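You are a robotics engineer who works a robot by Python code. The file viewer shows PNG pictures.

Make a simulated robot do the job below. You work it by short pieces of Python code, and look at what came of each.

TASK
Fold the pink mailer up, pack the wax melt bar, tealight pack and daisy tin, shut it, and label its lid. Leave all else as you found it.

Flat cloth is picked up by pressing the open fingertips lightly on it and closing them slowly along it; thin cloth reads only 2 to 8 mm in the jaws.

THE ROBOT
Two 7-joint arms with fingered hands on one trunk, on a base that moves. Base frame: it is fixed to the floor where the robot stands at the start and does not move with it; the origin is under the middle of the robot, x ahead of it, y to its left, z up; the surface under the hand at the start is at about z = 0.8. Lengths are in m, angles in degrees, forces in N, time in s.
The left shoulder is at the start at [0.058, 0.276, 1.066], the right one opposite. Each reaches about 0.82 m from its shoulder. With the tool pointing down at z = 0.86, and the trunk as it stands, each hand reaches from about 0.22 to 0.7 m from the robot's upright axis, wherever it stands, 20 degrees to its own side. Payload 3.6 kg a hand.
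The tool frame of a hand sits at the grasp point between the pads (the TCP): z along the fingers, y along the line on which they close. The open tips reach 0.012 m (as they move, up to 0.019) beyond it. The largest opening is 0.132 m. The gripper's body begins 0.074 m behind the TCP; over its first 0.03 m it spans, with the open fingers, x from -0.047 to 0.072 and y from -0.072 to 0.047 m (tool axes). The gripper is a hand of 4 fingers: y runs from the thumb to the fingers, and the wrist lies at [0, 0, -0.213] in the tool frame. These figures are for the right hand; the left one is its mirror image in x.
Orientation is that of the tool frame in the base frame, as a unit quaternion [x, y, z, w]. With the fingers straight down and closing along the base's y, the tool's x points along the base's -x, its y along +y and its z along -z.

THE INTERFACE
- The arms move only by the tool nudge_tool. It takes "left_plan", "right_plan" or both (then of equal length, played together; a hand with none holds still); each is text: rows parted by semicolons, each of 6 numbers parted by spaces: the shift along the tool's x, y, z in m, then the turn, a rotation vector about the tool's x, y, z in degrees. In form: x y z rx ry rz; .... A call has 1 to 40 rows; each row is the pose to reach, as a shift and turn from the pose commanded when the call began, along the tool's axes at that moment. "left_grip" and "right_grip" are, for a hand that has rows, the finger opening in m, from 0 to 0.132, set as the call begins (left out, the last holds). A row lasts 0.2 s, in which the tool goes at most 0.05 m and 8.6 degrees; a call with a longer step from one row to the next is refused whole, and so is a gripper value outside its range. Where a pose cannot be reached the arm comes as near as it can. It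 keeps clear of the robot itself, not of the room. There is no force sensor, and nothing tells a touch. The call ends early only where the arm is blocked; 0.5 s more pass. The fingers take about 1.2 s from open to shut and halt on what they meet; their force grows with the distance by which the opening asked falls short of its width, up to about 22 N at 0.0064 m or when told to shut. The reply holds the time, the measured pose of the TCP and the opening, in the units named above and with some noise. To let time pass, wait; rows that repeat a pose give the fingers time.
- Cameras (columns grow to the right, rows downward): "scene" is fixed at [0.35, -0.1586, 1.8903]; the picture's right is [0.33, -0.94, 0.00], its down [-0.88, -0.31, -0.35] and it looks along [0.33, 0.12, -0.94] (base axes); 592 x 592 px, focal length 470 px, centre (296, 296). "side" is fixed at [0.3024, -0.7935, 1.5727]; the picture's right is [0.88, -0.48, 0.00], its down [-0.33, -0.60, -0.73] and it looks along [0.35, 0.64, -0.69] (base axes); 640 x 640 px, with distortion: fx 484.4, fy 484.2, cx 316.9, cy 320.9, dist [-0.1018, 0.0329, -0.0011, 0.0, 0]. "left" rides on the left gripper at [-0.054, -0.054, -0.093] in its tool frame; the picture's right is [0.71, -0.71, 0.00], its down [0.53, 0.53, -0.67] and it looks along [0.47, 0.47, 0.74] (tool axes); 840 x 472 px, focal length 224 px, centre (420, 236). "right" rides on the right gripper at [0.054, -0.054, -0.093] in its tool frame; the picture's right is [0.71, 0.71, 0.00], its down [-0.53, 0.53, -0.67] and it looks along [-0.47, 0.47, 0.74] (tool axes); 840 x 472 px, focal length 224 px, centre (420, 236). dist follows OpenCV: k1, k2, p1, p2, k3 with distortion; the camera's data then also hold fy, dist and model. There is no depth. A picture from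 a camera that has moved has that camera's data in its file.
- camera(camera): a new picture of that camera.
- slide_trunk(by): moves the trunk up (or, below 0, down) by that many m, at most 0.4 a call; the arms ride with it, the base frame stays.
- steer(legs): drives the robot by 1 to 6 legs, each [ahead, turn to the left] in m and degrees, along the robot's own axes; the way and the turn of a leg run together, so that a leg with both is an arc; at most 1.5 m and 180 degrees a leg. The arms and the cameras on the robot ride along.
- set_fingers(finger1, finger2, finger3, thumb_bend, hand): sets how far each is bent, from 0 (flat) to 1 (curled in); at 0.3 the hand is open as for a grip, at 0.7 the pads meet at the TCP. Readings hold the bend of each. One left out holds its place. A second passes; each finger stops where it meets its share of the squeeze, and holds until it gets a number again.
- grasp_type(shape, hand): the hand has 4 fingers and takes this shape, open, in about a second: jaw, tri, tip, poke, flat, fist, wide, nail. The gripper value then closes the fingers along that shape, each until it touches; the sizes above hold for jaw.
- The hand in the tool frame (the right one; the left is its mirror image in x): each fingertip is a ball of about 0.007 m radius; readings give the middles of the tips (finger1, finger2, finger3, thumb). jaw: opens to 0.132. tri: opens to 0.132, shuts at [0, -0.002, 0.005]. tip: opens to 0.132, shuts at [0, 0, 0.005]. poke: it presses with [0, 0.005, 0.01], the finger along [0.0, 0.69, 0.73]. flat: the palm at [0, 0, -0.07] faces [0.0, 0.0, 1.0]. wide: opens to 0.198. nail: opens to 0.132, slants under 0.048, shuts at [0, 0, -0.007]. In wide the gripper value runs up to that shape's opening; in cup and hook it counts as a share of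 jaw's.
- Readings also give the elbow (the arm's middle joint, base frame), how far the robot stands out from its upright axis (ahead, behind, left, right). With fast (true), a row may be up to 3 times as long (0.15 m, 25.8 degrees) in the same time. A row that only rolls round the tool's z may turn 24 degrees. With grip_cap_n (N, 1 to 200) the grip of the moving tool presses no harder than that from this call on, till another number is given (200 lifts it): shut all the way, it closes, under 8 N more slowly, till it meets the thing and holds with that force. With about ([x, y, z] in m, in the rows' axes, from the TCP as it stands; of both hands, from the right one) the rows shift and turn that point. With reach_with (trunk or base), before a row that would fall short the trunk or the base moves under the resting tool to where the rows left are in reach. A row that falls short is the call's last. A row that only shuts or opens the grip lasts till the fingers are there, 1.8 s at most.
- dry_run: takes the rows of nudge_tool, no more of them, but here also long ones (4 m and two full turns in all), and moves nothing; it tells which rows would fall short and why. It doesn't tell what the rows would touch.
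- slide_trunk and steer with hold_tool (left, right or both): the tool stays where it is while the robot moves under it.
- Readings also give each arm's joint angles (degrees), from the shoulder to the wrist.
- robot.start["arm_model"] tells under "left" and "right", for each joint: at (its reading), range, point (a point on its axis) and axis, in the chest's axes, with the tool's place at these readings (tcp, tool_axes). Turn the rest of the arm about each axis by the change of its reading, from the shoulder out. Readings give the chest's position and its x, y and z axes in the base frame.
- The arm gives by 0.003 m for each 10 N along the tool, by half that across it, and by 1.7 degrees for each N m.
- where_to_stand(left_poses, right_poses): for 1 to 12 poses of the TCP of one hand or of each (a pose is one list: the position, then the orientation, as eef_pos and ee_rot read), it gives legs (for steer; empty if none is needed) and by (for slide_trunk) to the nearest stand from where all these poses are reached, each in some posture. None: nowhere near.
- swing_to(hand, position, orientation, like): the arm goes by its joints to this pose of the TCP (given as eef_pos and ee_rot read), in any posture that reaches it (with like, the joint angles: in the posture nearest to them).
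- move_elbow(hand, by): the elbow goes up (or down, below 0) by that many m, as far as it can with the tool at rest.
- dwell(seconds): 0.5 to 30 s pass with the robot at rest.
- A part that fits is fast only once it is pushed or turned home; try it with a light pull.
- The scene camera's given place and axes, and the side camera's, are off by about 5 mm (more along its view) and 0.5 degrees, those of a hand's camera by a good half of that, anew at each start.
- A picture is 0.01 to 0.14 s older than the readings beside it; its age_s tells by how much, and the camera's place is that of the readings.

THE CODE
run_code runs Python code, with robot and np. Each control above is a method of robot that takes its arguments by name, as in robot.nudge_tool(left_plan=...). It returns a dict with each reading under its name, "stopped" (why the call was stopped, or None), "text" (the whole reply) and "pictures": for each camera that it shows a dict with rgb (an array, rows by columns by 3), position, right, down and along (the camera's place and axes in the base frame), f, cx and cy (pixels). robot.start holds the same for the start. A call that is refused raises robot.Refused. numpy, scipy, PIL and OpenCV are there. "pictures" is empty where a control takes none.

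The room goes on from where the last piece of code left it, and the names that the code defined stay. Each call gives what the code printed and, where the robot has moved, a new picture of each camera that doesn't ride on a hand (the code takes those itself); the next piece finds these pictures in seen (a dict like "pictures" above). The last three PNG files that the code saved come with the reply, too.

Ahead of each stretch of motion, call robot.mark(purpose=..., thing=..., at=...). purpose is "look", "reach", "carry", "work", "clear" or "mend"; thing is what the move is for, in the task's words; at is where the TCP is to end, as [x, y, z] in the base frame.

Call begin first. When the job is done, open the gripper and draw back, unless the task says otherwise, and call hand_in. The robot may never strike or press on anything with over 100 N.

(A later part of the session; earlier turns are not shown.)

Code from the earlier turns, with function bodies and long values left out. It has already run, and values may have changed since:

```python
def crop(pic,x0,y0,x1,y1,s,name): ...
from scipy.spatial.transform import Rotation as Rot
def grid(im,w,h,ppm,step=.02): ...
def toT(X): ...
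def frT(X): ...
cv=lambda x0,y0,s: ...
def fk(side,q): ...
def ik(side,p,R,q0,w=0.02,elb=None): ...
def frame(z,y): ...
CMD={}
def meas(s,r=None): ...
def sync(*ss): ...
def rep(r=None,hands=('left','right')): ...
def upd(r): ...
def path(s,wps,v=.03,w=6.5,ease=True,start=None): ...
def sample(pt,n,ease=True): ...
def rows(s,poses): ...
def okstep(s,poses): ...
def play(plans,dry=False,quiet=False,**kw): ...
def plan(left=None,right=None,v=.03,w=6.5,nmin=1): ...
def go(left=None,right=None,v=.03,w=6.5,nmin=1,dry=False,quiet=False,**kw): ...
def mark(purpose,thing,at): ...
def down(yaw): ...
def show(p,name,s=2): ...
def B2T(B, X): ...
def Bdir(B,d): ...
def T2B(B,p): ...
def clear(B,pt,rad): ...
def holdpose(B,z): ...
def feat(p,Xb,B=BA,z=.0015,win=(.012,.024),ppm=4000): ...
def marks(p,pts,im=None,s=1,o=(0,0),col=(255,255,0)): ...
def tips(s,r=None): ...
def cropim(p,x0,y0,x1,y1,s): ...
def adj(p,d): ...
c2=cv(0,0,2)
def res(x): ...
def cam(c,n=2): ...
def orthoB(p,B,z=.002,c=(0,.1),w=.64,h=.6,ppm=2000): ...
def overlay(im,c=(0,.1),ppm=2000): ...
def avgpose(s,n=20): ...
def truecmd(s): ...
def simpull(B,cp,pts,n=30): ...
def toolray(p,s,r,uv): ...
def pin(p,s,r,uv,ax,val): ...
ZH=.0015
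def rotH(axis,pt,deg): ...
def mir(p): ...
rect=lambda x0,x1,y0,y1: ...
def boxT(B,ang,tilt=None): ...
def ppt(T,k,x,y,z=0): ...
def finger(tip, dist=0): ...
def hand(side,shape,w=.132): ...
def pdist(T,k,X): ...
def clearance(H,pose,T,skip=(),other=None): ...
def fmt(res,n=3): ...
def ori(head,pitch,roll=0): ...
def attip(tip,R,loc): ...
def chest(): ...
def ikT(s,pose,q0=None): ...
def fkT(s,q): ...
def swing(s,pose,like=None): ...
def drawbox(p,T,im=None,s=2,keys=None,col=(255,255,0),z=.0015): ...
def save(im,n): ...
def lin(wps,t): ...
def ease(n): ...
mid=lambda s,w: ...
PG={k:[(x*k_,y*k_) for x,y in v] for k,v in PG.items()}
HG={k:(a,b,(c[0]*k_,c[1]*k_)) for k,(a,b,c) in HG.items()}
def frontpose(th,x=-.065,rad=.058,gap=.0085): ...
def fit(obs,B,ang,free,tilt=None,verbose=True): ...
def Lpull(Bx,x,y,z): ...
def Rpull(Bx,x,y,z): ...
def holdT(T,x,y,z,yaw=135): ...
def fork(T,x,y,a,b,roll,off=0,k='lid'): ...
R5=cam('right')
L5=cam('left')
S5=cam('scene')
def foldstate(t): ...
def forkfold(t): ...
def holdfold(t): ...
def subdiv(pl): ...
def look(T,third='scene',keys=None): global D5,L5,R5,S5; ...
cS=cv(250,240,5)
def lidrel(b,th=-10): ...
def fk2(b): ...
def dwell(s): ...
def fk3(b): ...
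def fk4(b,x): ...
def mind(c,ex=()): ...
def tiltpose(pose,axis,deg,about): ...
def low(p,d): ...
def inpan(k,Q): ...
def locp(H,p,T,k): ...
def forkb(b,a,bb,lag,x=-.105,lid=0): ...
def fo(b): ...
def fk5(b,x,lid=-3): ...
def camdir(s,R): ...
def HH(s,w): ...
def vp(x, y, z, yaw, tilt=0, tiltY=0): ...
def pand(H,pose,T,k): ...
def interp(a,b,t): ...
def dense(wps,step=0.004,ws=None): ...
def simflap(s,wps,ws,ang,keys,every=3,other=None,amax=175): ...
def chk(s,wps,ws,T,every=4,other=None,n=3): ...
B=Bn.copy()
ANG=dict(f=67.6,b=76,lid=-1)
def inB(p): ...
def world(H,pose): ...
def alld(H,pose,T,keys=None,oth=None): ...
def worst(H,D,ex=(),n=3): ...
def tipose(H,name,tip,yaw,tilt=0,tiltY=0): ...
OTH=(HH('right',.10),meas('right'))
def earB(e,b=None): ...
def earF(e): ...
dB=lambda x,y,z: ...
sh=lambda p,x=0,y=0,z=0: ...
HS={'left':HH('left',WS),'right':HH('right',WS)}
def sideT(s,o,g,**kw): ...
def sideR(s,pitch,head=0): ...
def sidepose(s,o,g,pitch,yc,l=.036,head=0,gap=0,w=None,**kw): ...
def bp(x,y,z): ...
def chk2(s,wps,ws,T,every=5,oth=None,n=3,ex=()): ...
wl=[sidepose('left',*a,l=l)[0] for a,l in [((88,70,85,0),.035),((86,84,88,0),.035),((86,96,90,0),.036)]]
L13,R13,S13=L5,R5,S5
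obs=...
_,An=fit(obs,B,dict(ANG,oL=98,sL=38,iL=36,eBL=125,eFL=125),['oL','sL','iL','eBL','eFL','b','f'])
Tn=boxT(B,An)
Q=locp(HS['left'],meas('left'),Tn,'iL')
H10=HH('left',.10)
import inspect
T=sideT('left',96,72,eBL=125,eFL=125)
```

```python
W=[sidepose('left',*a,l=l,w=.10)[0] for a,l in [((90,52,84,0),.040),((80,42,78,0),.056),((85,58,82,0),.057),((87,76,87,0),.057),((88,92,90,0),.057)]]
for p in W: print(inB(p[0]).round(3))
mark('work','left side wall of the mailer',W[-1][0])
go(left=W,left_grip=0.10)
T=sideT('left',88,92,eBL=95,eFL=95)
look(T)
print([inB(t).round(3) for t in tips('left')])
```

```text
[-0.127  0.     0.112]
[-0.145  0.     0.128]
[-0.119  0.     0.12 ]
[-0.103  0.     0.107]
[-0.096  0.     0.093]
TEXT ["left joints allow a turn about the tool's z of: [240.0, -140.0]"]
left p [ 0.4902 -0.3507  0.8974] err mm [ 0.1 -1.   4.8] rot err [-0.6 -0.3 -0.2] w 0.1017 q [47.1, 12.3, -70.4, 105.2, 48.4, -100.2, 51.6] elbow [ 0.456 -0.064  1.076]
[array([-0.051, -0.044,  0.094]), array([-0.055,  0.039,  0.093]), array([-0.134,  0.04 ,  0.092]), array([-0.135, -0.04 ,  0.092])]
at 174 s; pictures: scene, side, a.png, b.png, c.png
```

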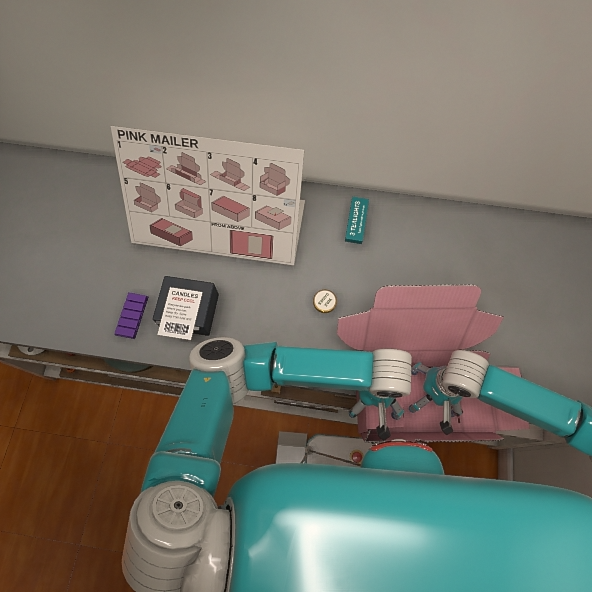

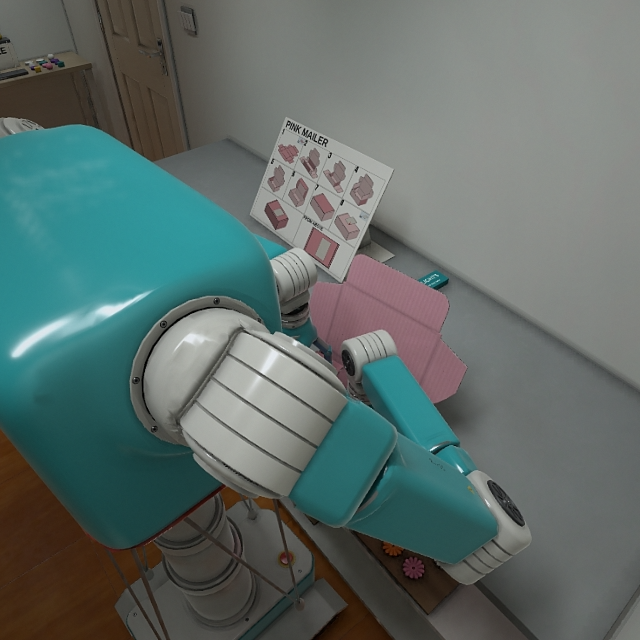

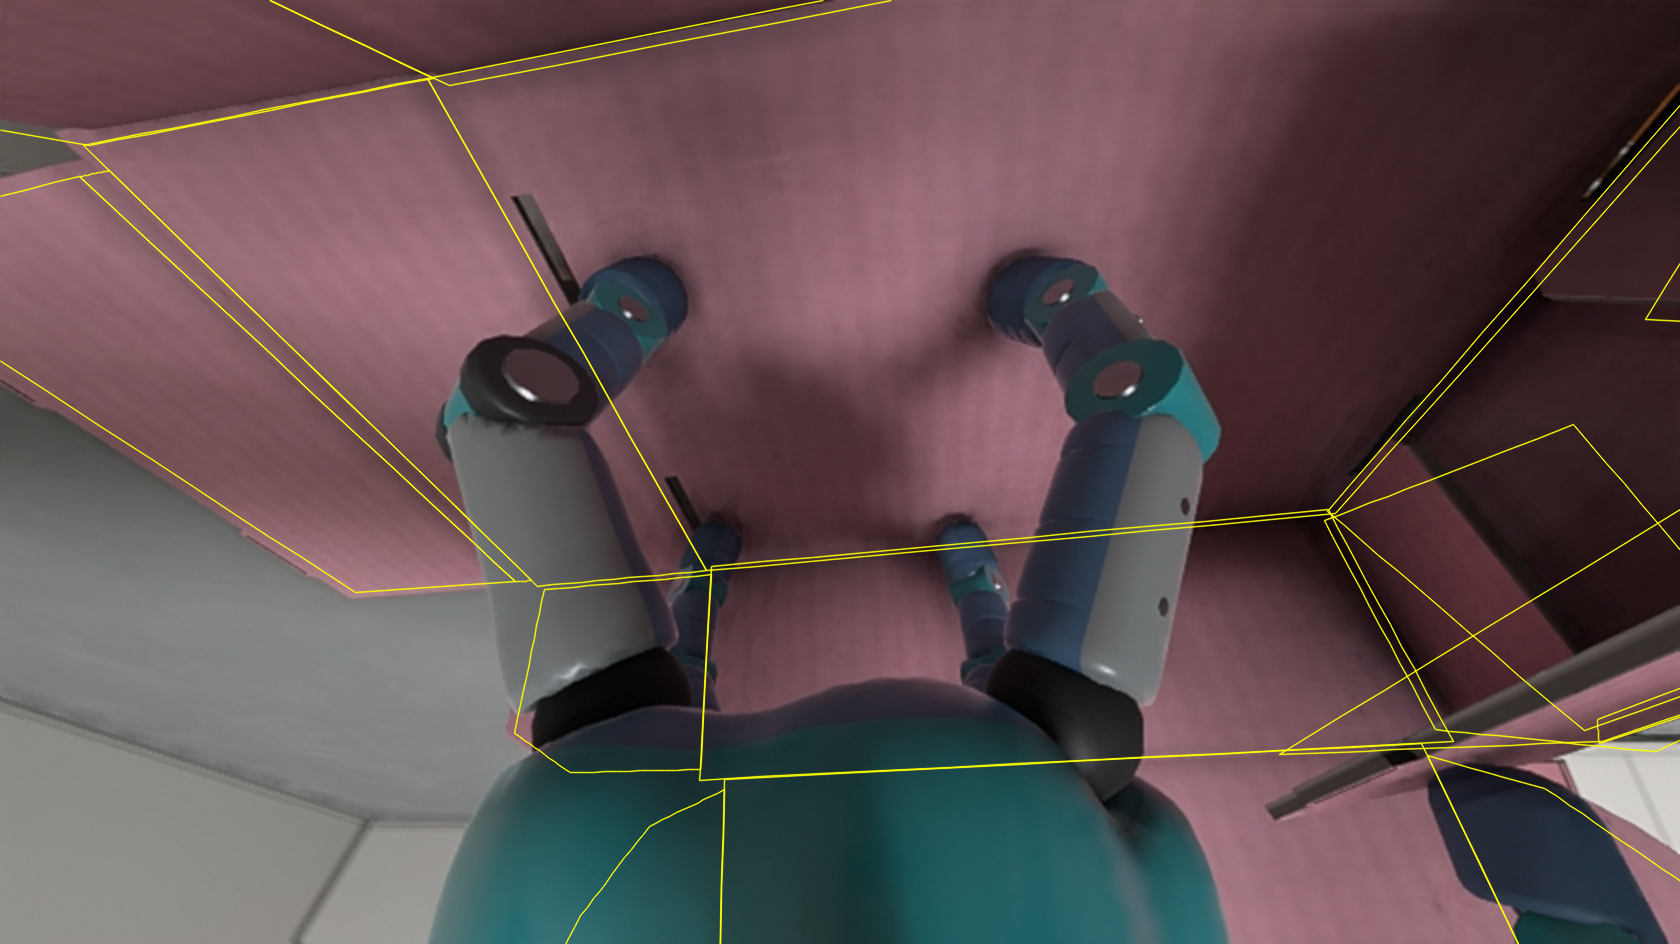

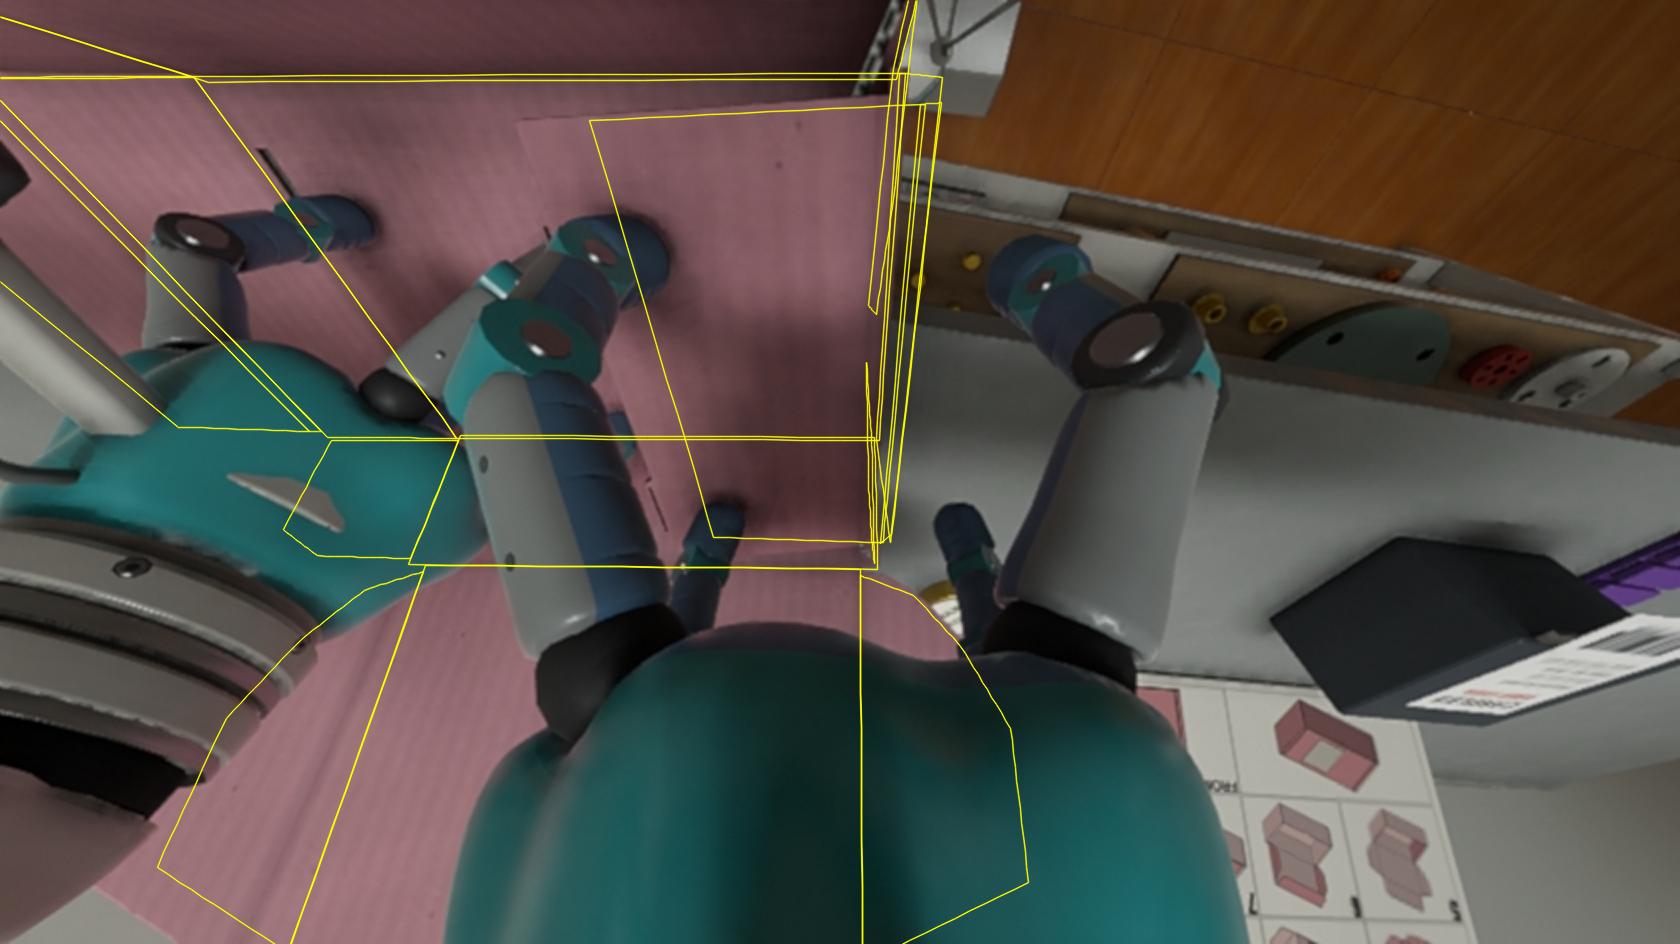

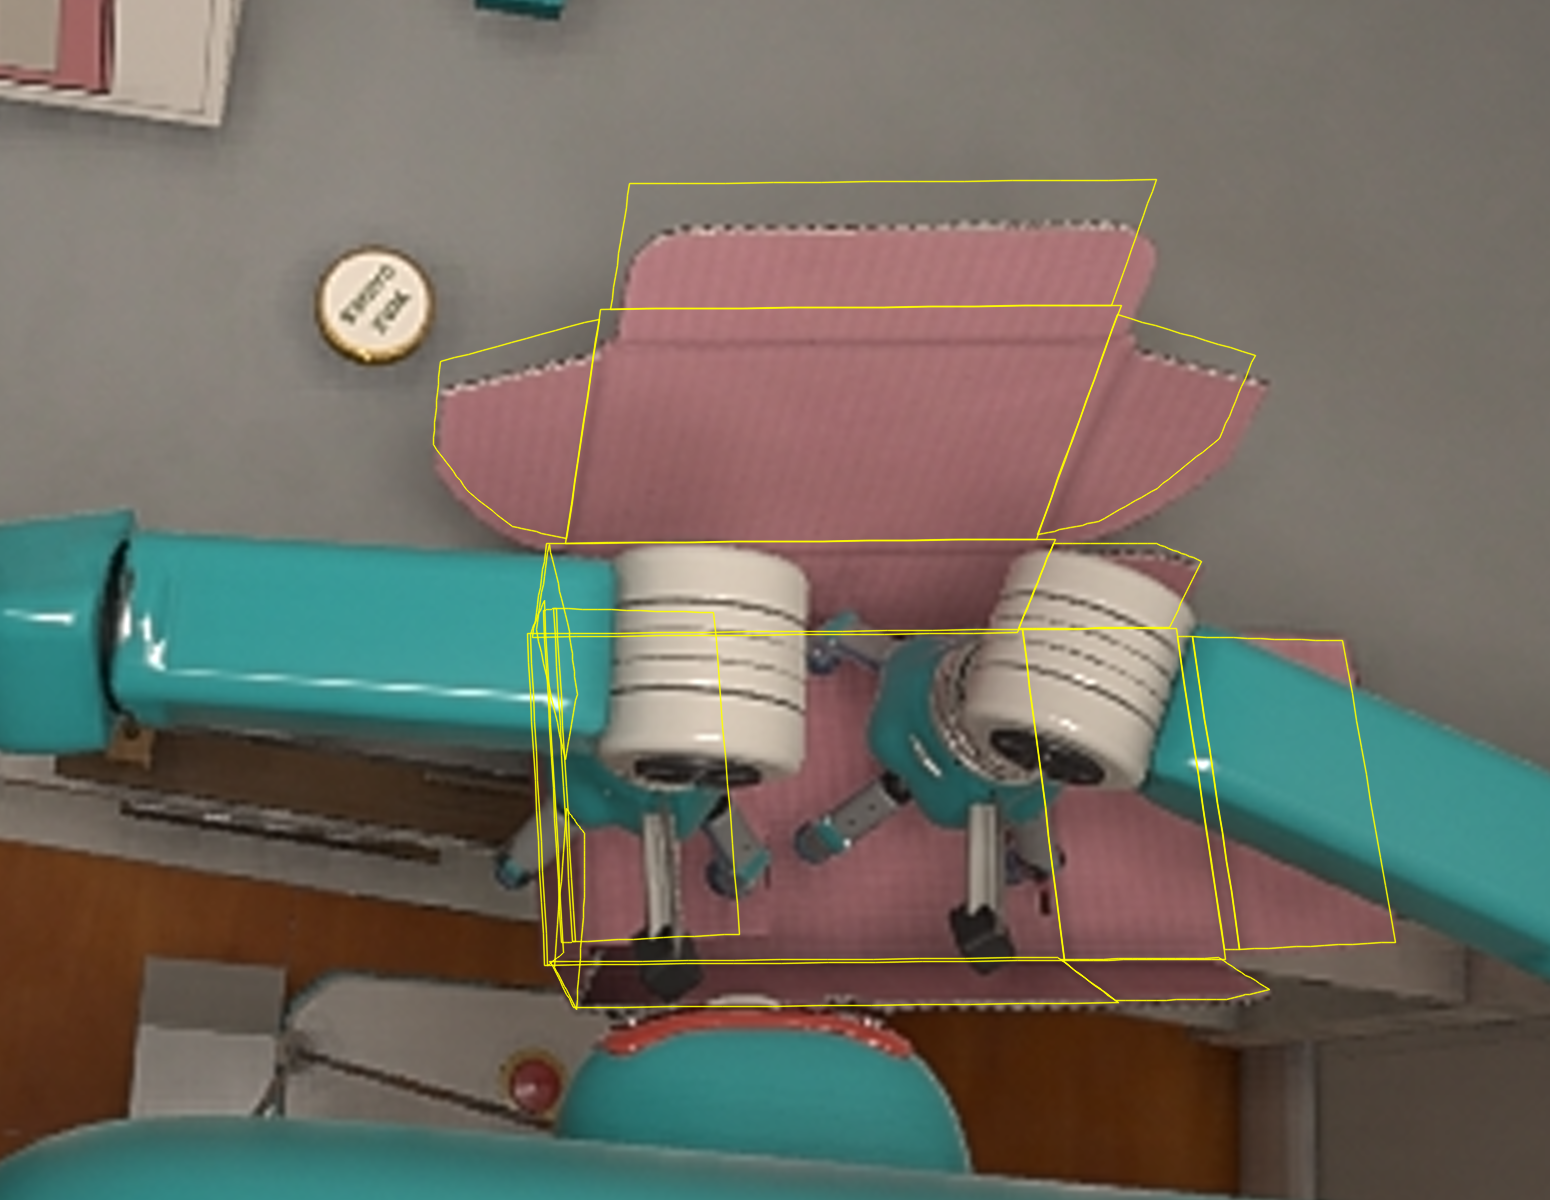

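```python
crop(R5,640,100,840,440,4,'a.png'); crop(L5,230,0,520,320,4,'b.png')
obs=[(R5,'eBL',(-.182344,.077298),c2(1405,447)),(R5,'eBL',((-.182344,.077298),(-.182344,.127839)),c2(1570,655)),
 (R5,'eFL',(-.182344,-.077298),c2(1543,297)),(R5,'eFL',((-.1125,-.077298),(-.182344,-.077298)),c2(1675,303)),
 (L5,'iL',(-.262615,-.067388),c2(519,121)),(L5,'iL',((-.193245,-.0698655),(-.262615,-.067388)),c2(860,98)),(R5,'iL',(-.262615,.067388),c2(1272,812)),
 (S5,'lid',((-.1,.2898675),(.1,.2898675)),cS(870,341)),(S5,'tuck',((-.1,.35676),(.1,.35676)),cS(870,228)),(S5,'b',((-.1,.144686),(.1,.144686)),cS(900,553)),(S5,'f',((-.1,-.144686),(.1,-.144686)),cS(1000,1002))]
B2,A2=fit(obs,B,dict(ANG,oL=92,sL=45,iL=43,eBL=100,eFL=100),['eBL','eFL','oL','iL','b','f','lid'])
```

```text
{'eBL': np.float64(117.2), 'eFL': np.float64(108.2), 'oL': np.float64(95.2), 'iL': np.float64(31.3), 'b': np.float64(70.4), 'f': np.float64(71.8), 'lid': np.float64(-0.6)} res [ -0.6  -2.7  -0.2   1.5   3.3 -10.2  -0.    0.5   1.1   0.1  -0.2   0.   -0.    2.4  -0.6]
at 174 s; pictures: a.png, b.png
```

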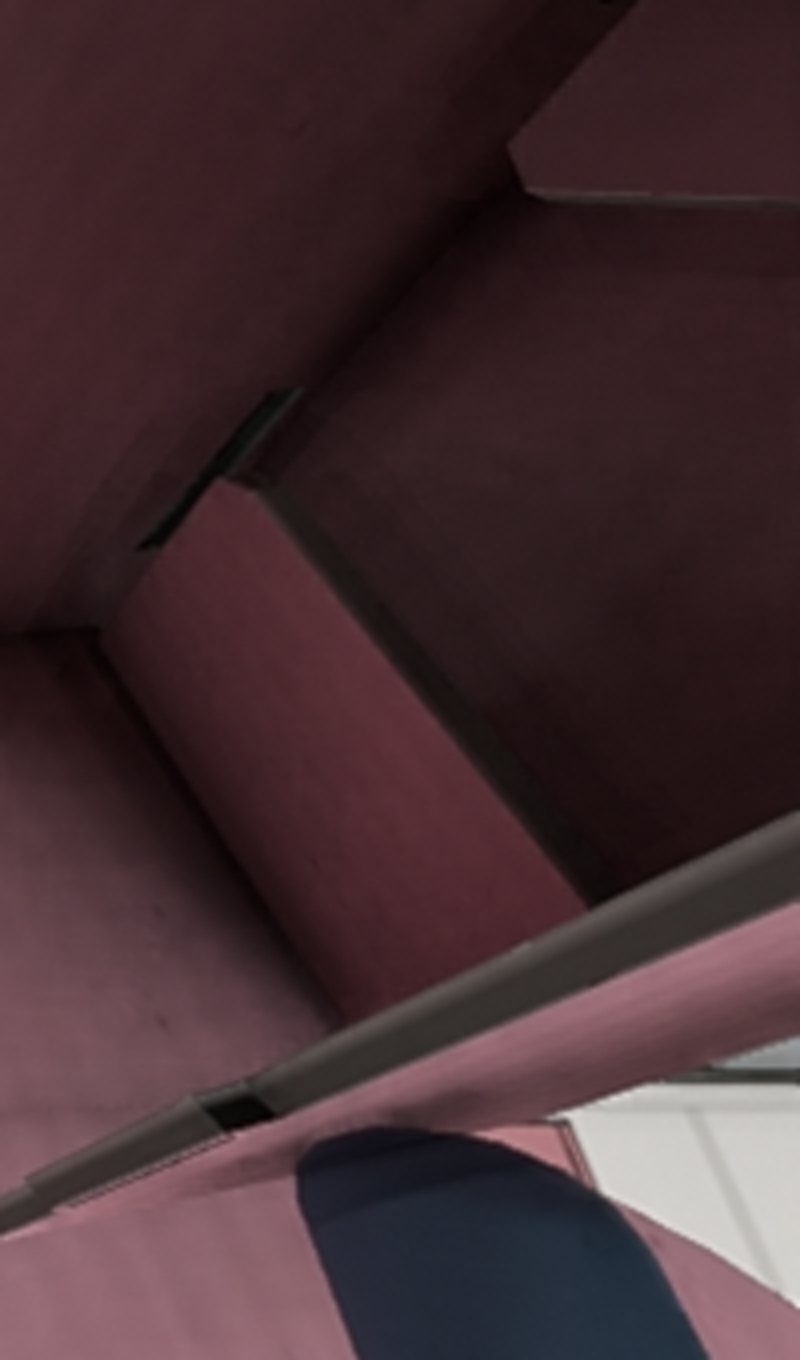

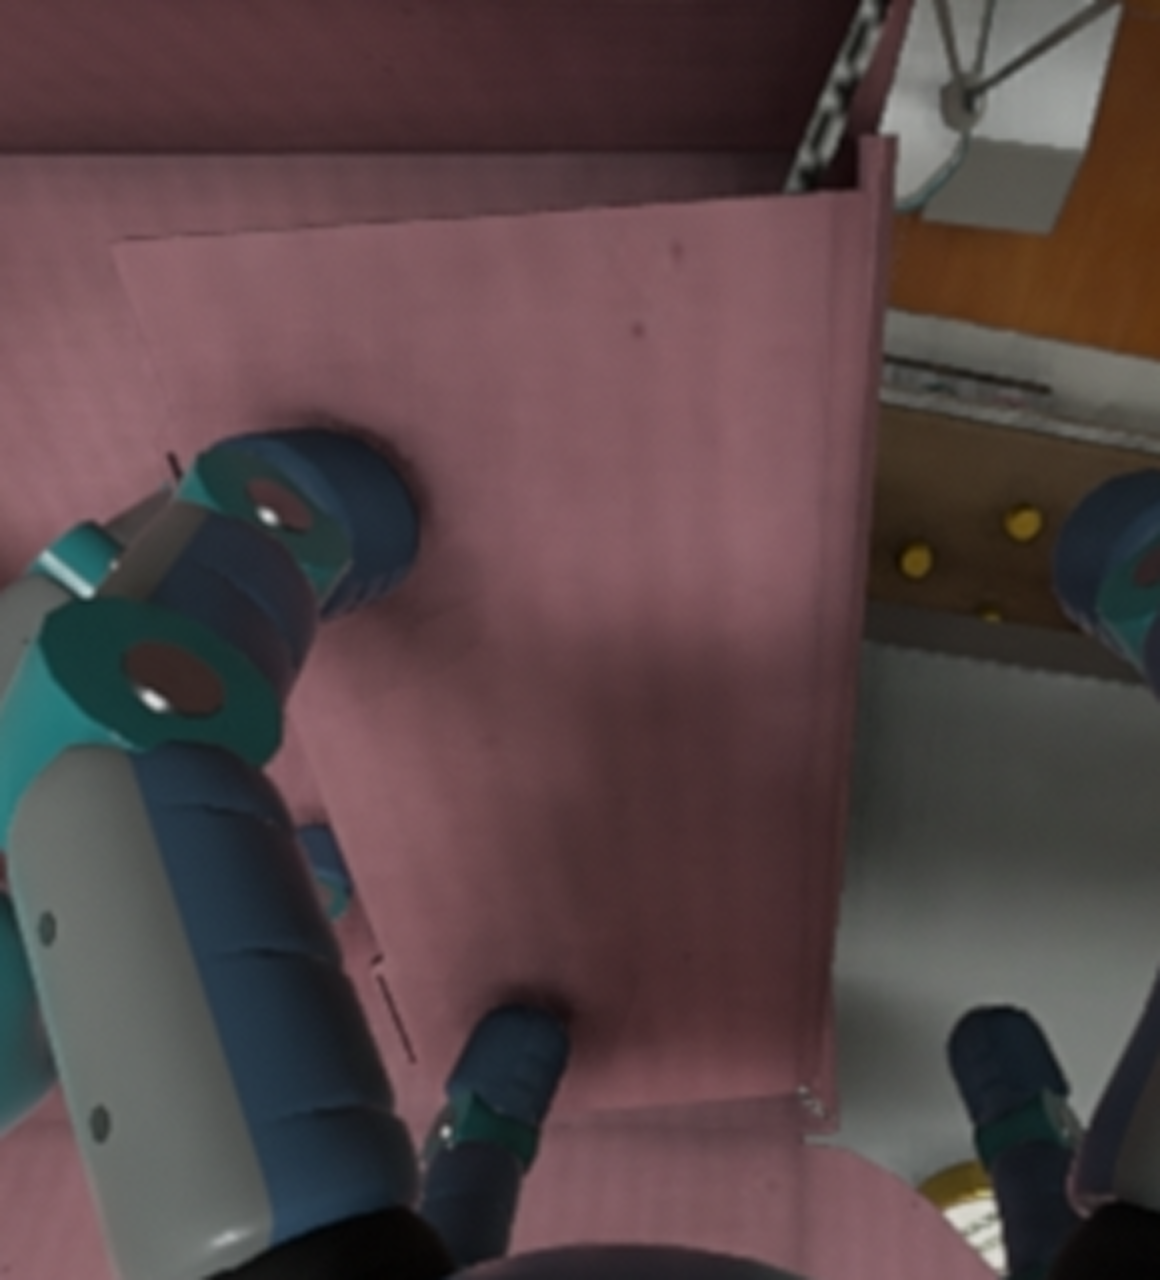

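```python
print(ZH)
obs[2]=(R5,'eFL',((-.182344,-.077298),(-.182344,-.127839)),c2(1560,299))
obs[3]=(R5,'eFL',((-.182344,-.077298),(-.182344,-.127839)),c2(1670,303))
obs.append((R5,'eFL',((-.1125,-.077298),(-.182344,-.077298)),c2(1534,274)))
obs[0]=(R5,'eBL',((-.1125,.077298),(-.182344,.077298)),c2(1388,440))
B2,A2=fit(obs,B,dict(ANG,oL=92,sL=40,iL=43,eBL=100,eFL=100),['eBL','eFL','oL','iL','b','f','lid'])
T=boxT(B,A2)
for k,y in (('eBL',.1407),('eFL',-.1407)):
    P=ppt(T,k,-.15856,y,0.0015); Q=np.linalg.inv(T['iL'])@np.r_[P,1]
    print(k,inB(P).round(4),'in inner frame',Q[:3].round(4))
print('inner hinge',inB(ppt(T,'iL',-.193245,0,ZH)).round(4),'edge',inB(ppt(T,'iL',-.2626,0,ZH)).round(4))
for t in tips('left'): print((np.linalg.inv(T['iL'])@np.r_[t,1])[:3].round(4))
save(drawbox(R5,T),'a.png'); save(drawbox(L5,T),'b.png')
```

```text
0.0015
{'eBL': np.float64(117.7), 'eFL': np.float64(116.5), 'oL': np.float64(95.5), 'iL': np.float64(36.3), 'b': np.float64(72.0), 'f': np.float64(72.2), 'lid': np.float64(-2.9)} res [ 0.5  0.4 -0.  -0.1 -0.   0.5  1.1  0.1 -0.2 -0.3  0.2  0.7 -0.1 -0.1]
eBL [-0.0897  0.0565  0.0774] in inner frame [-0.2065  0.0565  0.0034]
eFL [-0.0906 -0.0557  0.0775] in inner frame [-0.2057 -0.0557  0.0032]
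inner hinge [-0.103   0.      0.0759] edge [-0.0343 -0.      0.0858]
[-0.2472 -0.0439 -0.0078]
[-0.2431  0.0394 -0.0074]
[-0.1647  0.0402 -0.0176]
[-0.1639 -0.0405 -0.0174]
at 174 s; pictures: a.png, b.png
```

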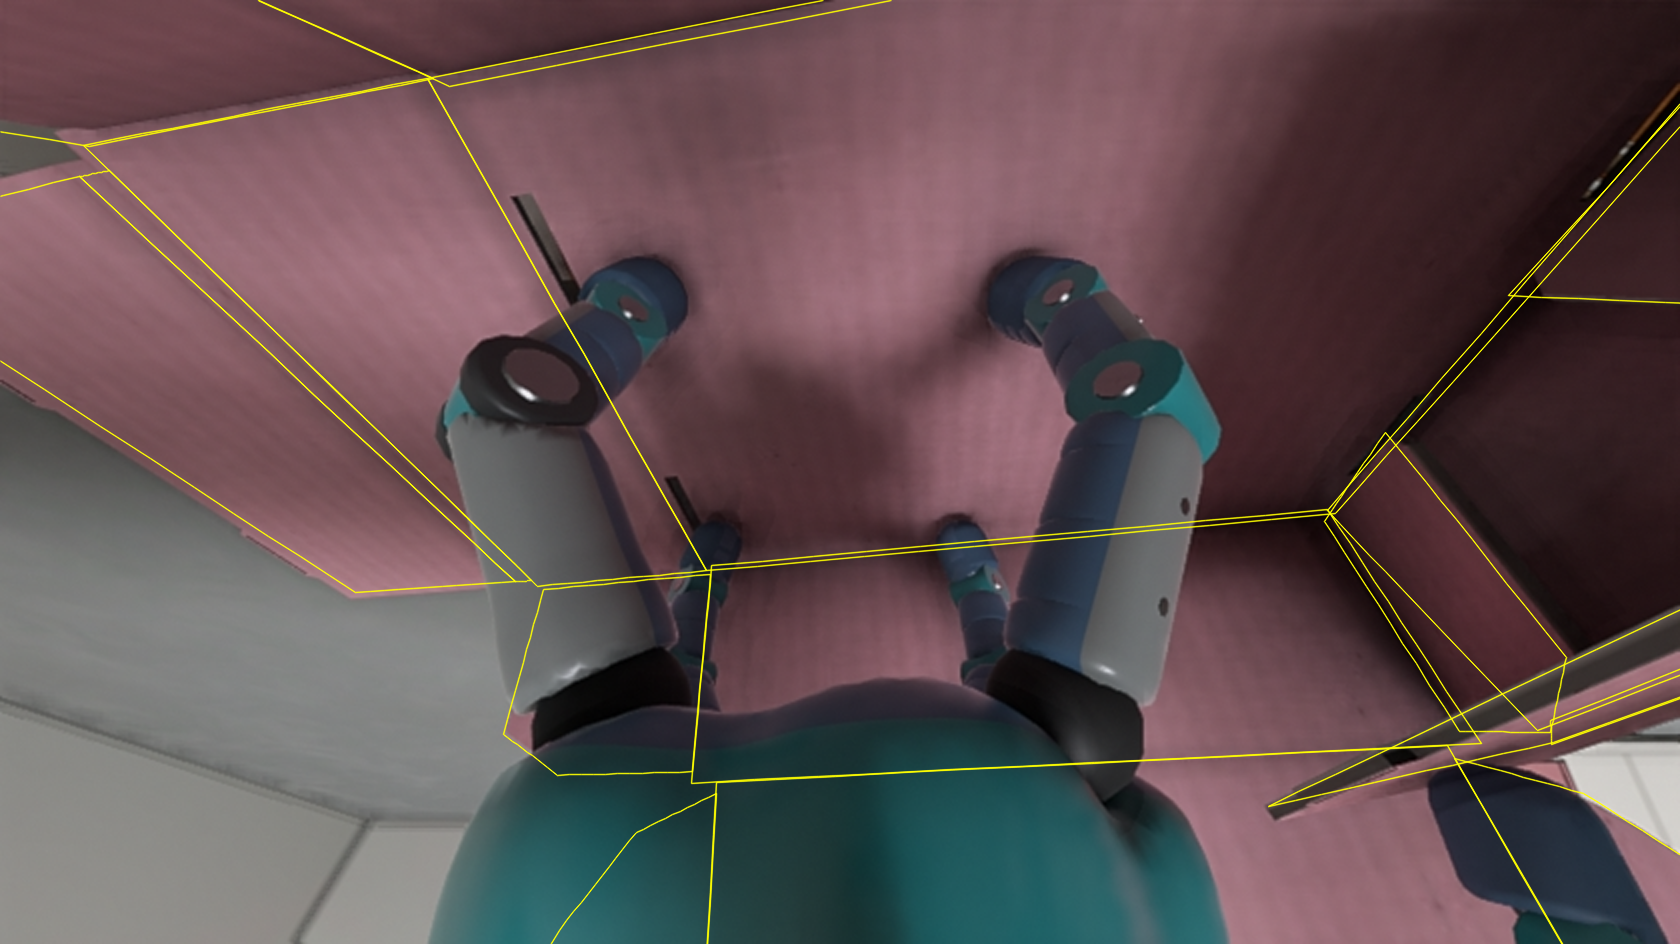

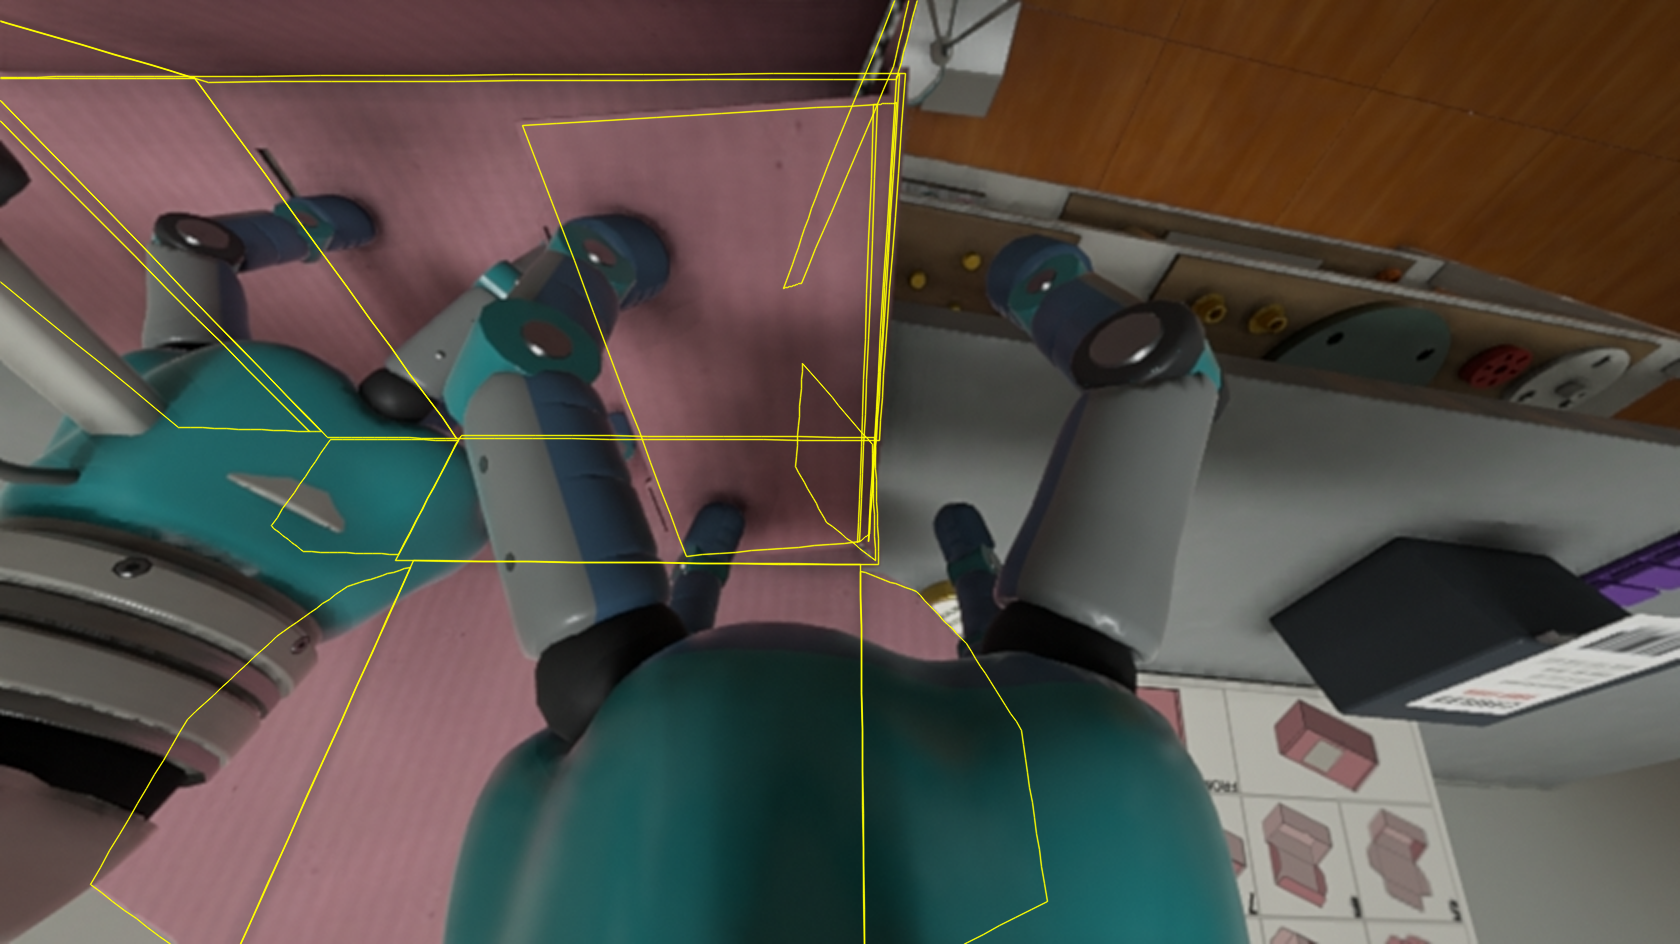

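```python
from scipy.optimize import fsolve
ANG.update(f=72.2,b=72.0,lid=-2.9)
def corner(th,e):
    T=boxT(B,dict(b=th,eBL=e)); return inB(ppt(T,'eBL',-.15856,.1407,0.0015))
for e in (117.7,122,126,130,134):
    th=fsolve(lambda t:corner(t[0],e)[1]-.0565,[72])[0]; c=corner(th,e)
    def f(x):
        T=sideT('left',x[0],x[1]); q=inB(ppt(T,'iL',-.2065,.0565,.0034)); return [(q[0]-c[0])*1e3,(q[2]-c[2])*1e3]
    o,g=fsolve(f,[95,76]); T=sideT('left',o,g,b=th,eBL=e)
    tip=inB(ppt(T,'iL',-.245,0,-.0076))
    edge=[pdist(T,'eBL',ppt(T,'oL',x,.0739,.003)[None])[0] for x in (-.15,-.17,-.184)]
    print(e,round(th,1),c.round(4),round(o,1),round(g,1),tip.round(4),np.round(edge,4))
print(inB(CMD['left'][0]))
```

```text
117.7 71.9 [-0.0897  0.0565  0.0774] 95.5 71.0 [-0.0548 -0.      0.0971] [0.0001 0.0012 0.002 ]
122 73.3 [-0.0868  0.0565  0.0765] 97.8 70.7 [-0.0513  0.      0.095 ] [-0.0007  0.0001  0.0006]
126 74.7 [-0.0842  0.0565  0.0755] 99.8 70.4 [-0.0481  0.      0.093 ] [-0.0014 -0.0011 -0.0008]
130 76.2 [-0.0817  0.0565  0.0745] 101.7 70.1 [-0.0452 -0.      0.0909] [-0.0009 -0.0008 -0.0007]
134 77.9 [-0.0794  0.0565  0.0735] 103.5 69.8 [-0.0424 -0.      0.0889] [-0.0001  0.0004  0.0008]
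[-0.0958  0.      0.0926]
at 174 s; pictures: none, as the robot has not moved
```

```python
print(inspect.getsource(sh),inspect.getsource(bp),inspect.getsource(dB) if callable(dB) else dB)
p=vp(-.0838,0,.0846,45)
print(np.degrees(Rot.from_matrix(p[1]@CMD['left'][1].T).magnitude()))
mark('work','left side wall of the mailer',p[0])
go(left=[p],nmin=3)
T=sideT('left',103,75,eBL=134,eFL=134,f=78,b=78)
look(T)
print([inB(t).round(3) for t in tips('left')])
```

```text
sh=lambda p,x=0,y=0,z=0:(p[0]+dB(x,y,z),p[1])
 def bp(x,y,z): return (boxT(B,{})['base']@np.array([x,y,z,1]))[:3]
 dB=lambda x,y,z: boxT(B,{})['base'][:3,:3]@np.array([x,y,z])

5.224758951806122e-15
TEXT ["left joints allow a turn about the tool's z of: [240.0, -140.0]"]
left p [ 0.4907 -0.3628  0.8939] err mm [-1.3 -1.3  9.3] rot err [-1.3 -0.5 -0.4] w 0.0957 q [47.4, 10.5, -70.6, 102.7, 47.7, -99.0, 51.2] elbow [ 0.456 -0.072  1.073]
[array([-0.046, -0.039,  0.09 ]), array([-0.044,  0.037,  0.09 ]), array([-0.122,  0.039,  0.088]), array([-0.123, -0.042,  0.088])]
at 175 s; pictures: scene, side, a.png, b.png, c.png
```

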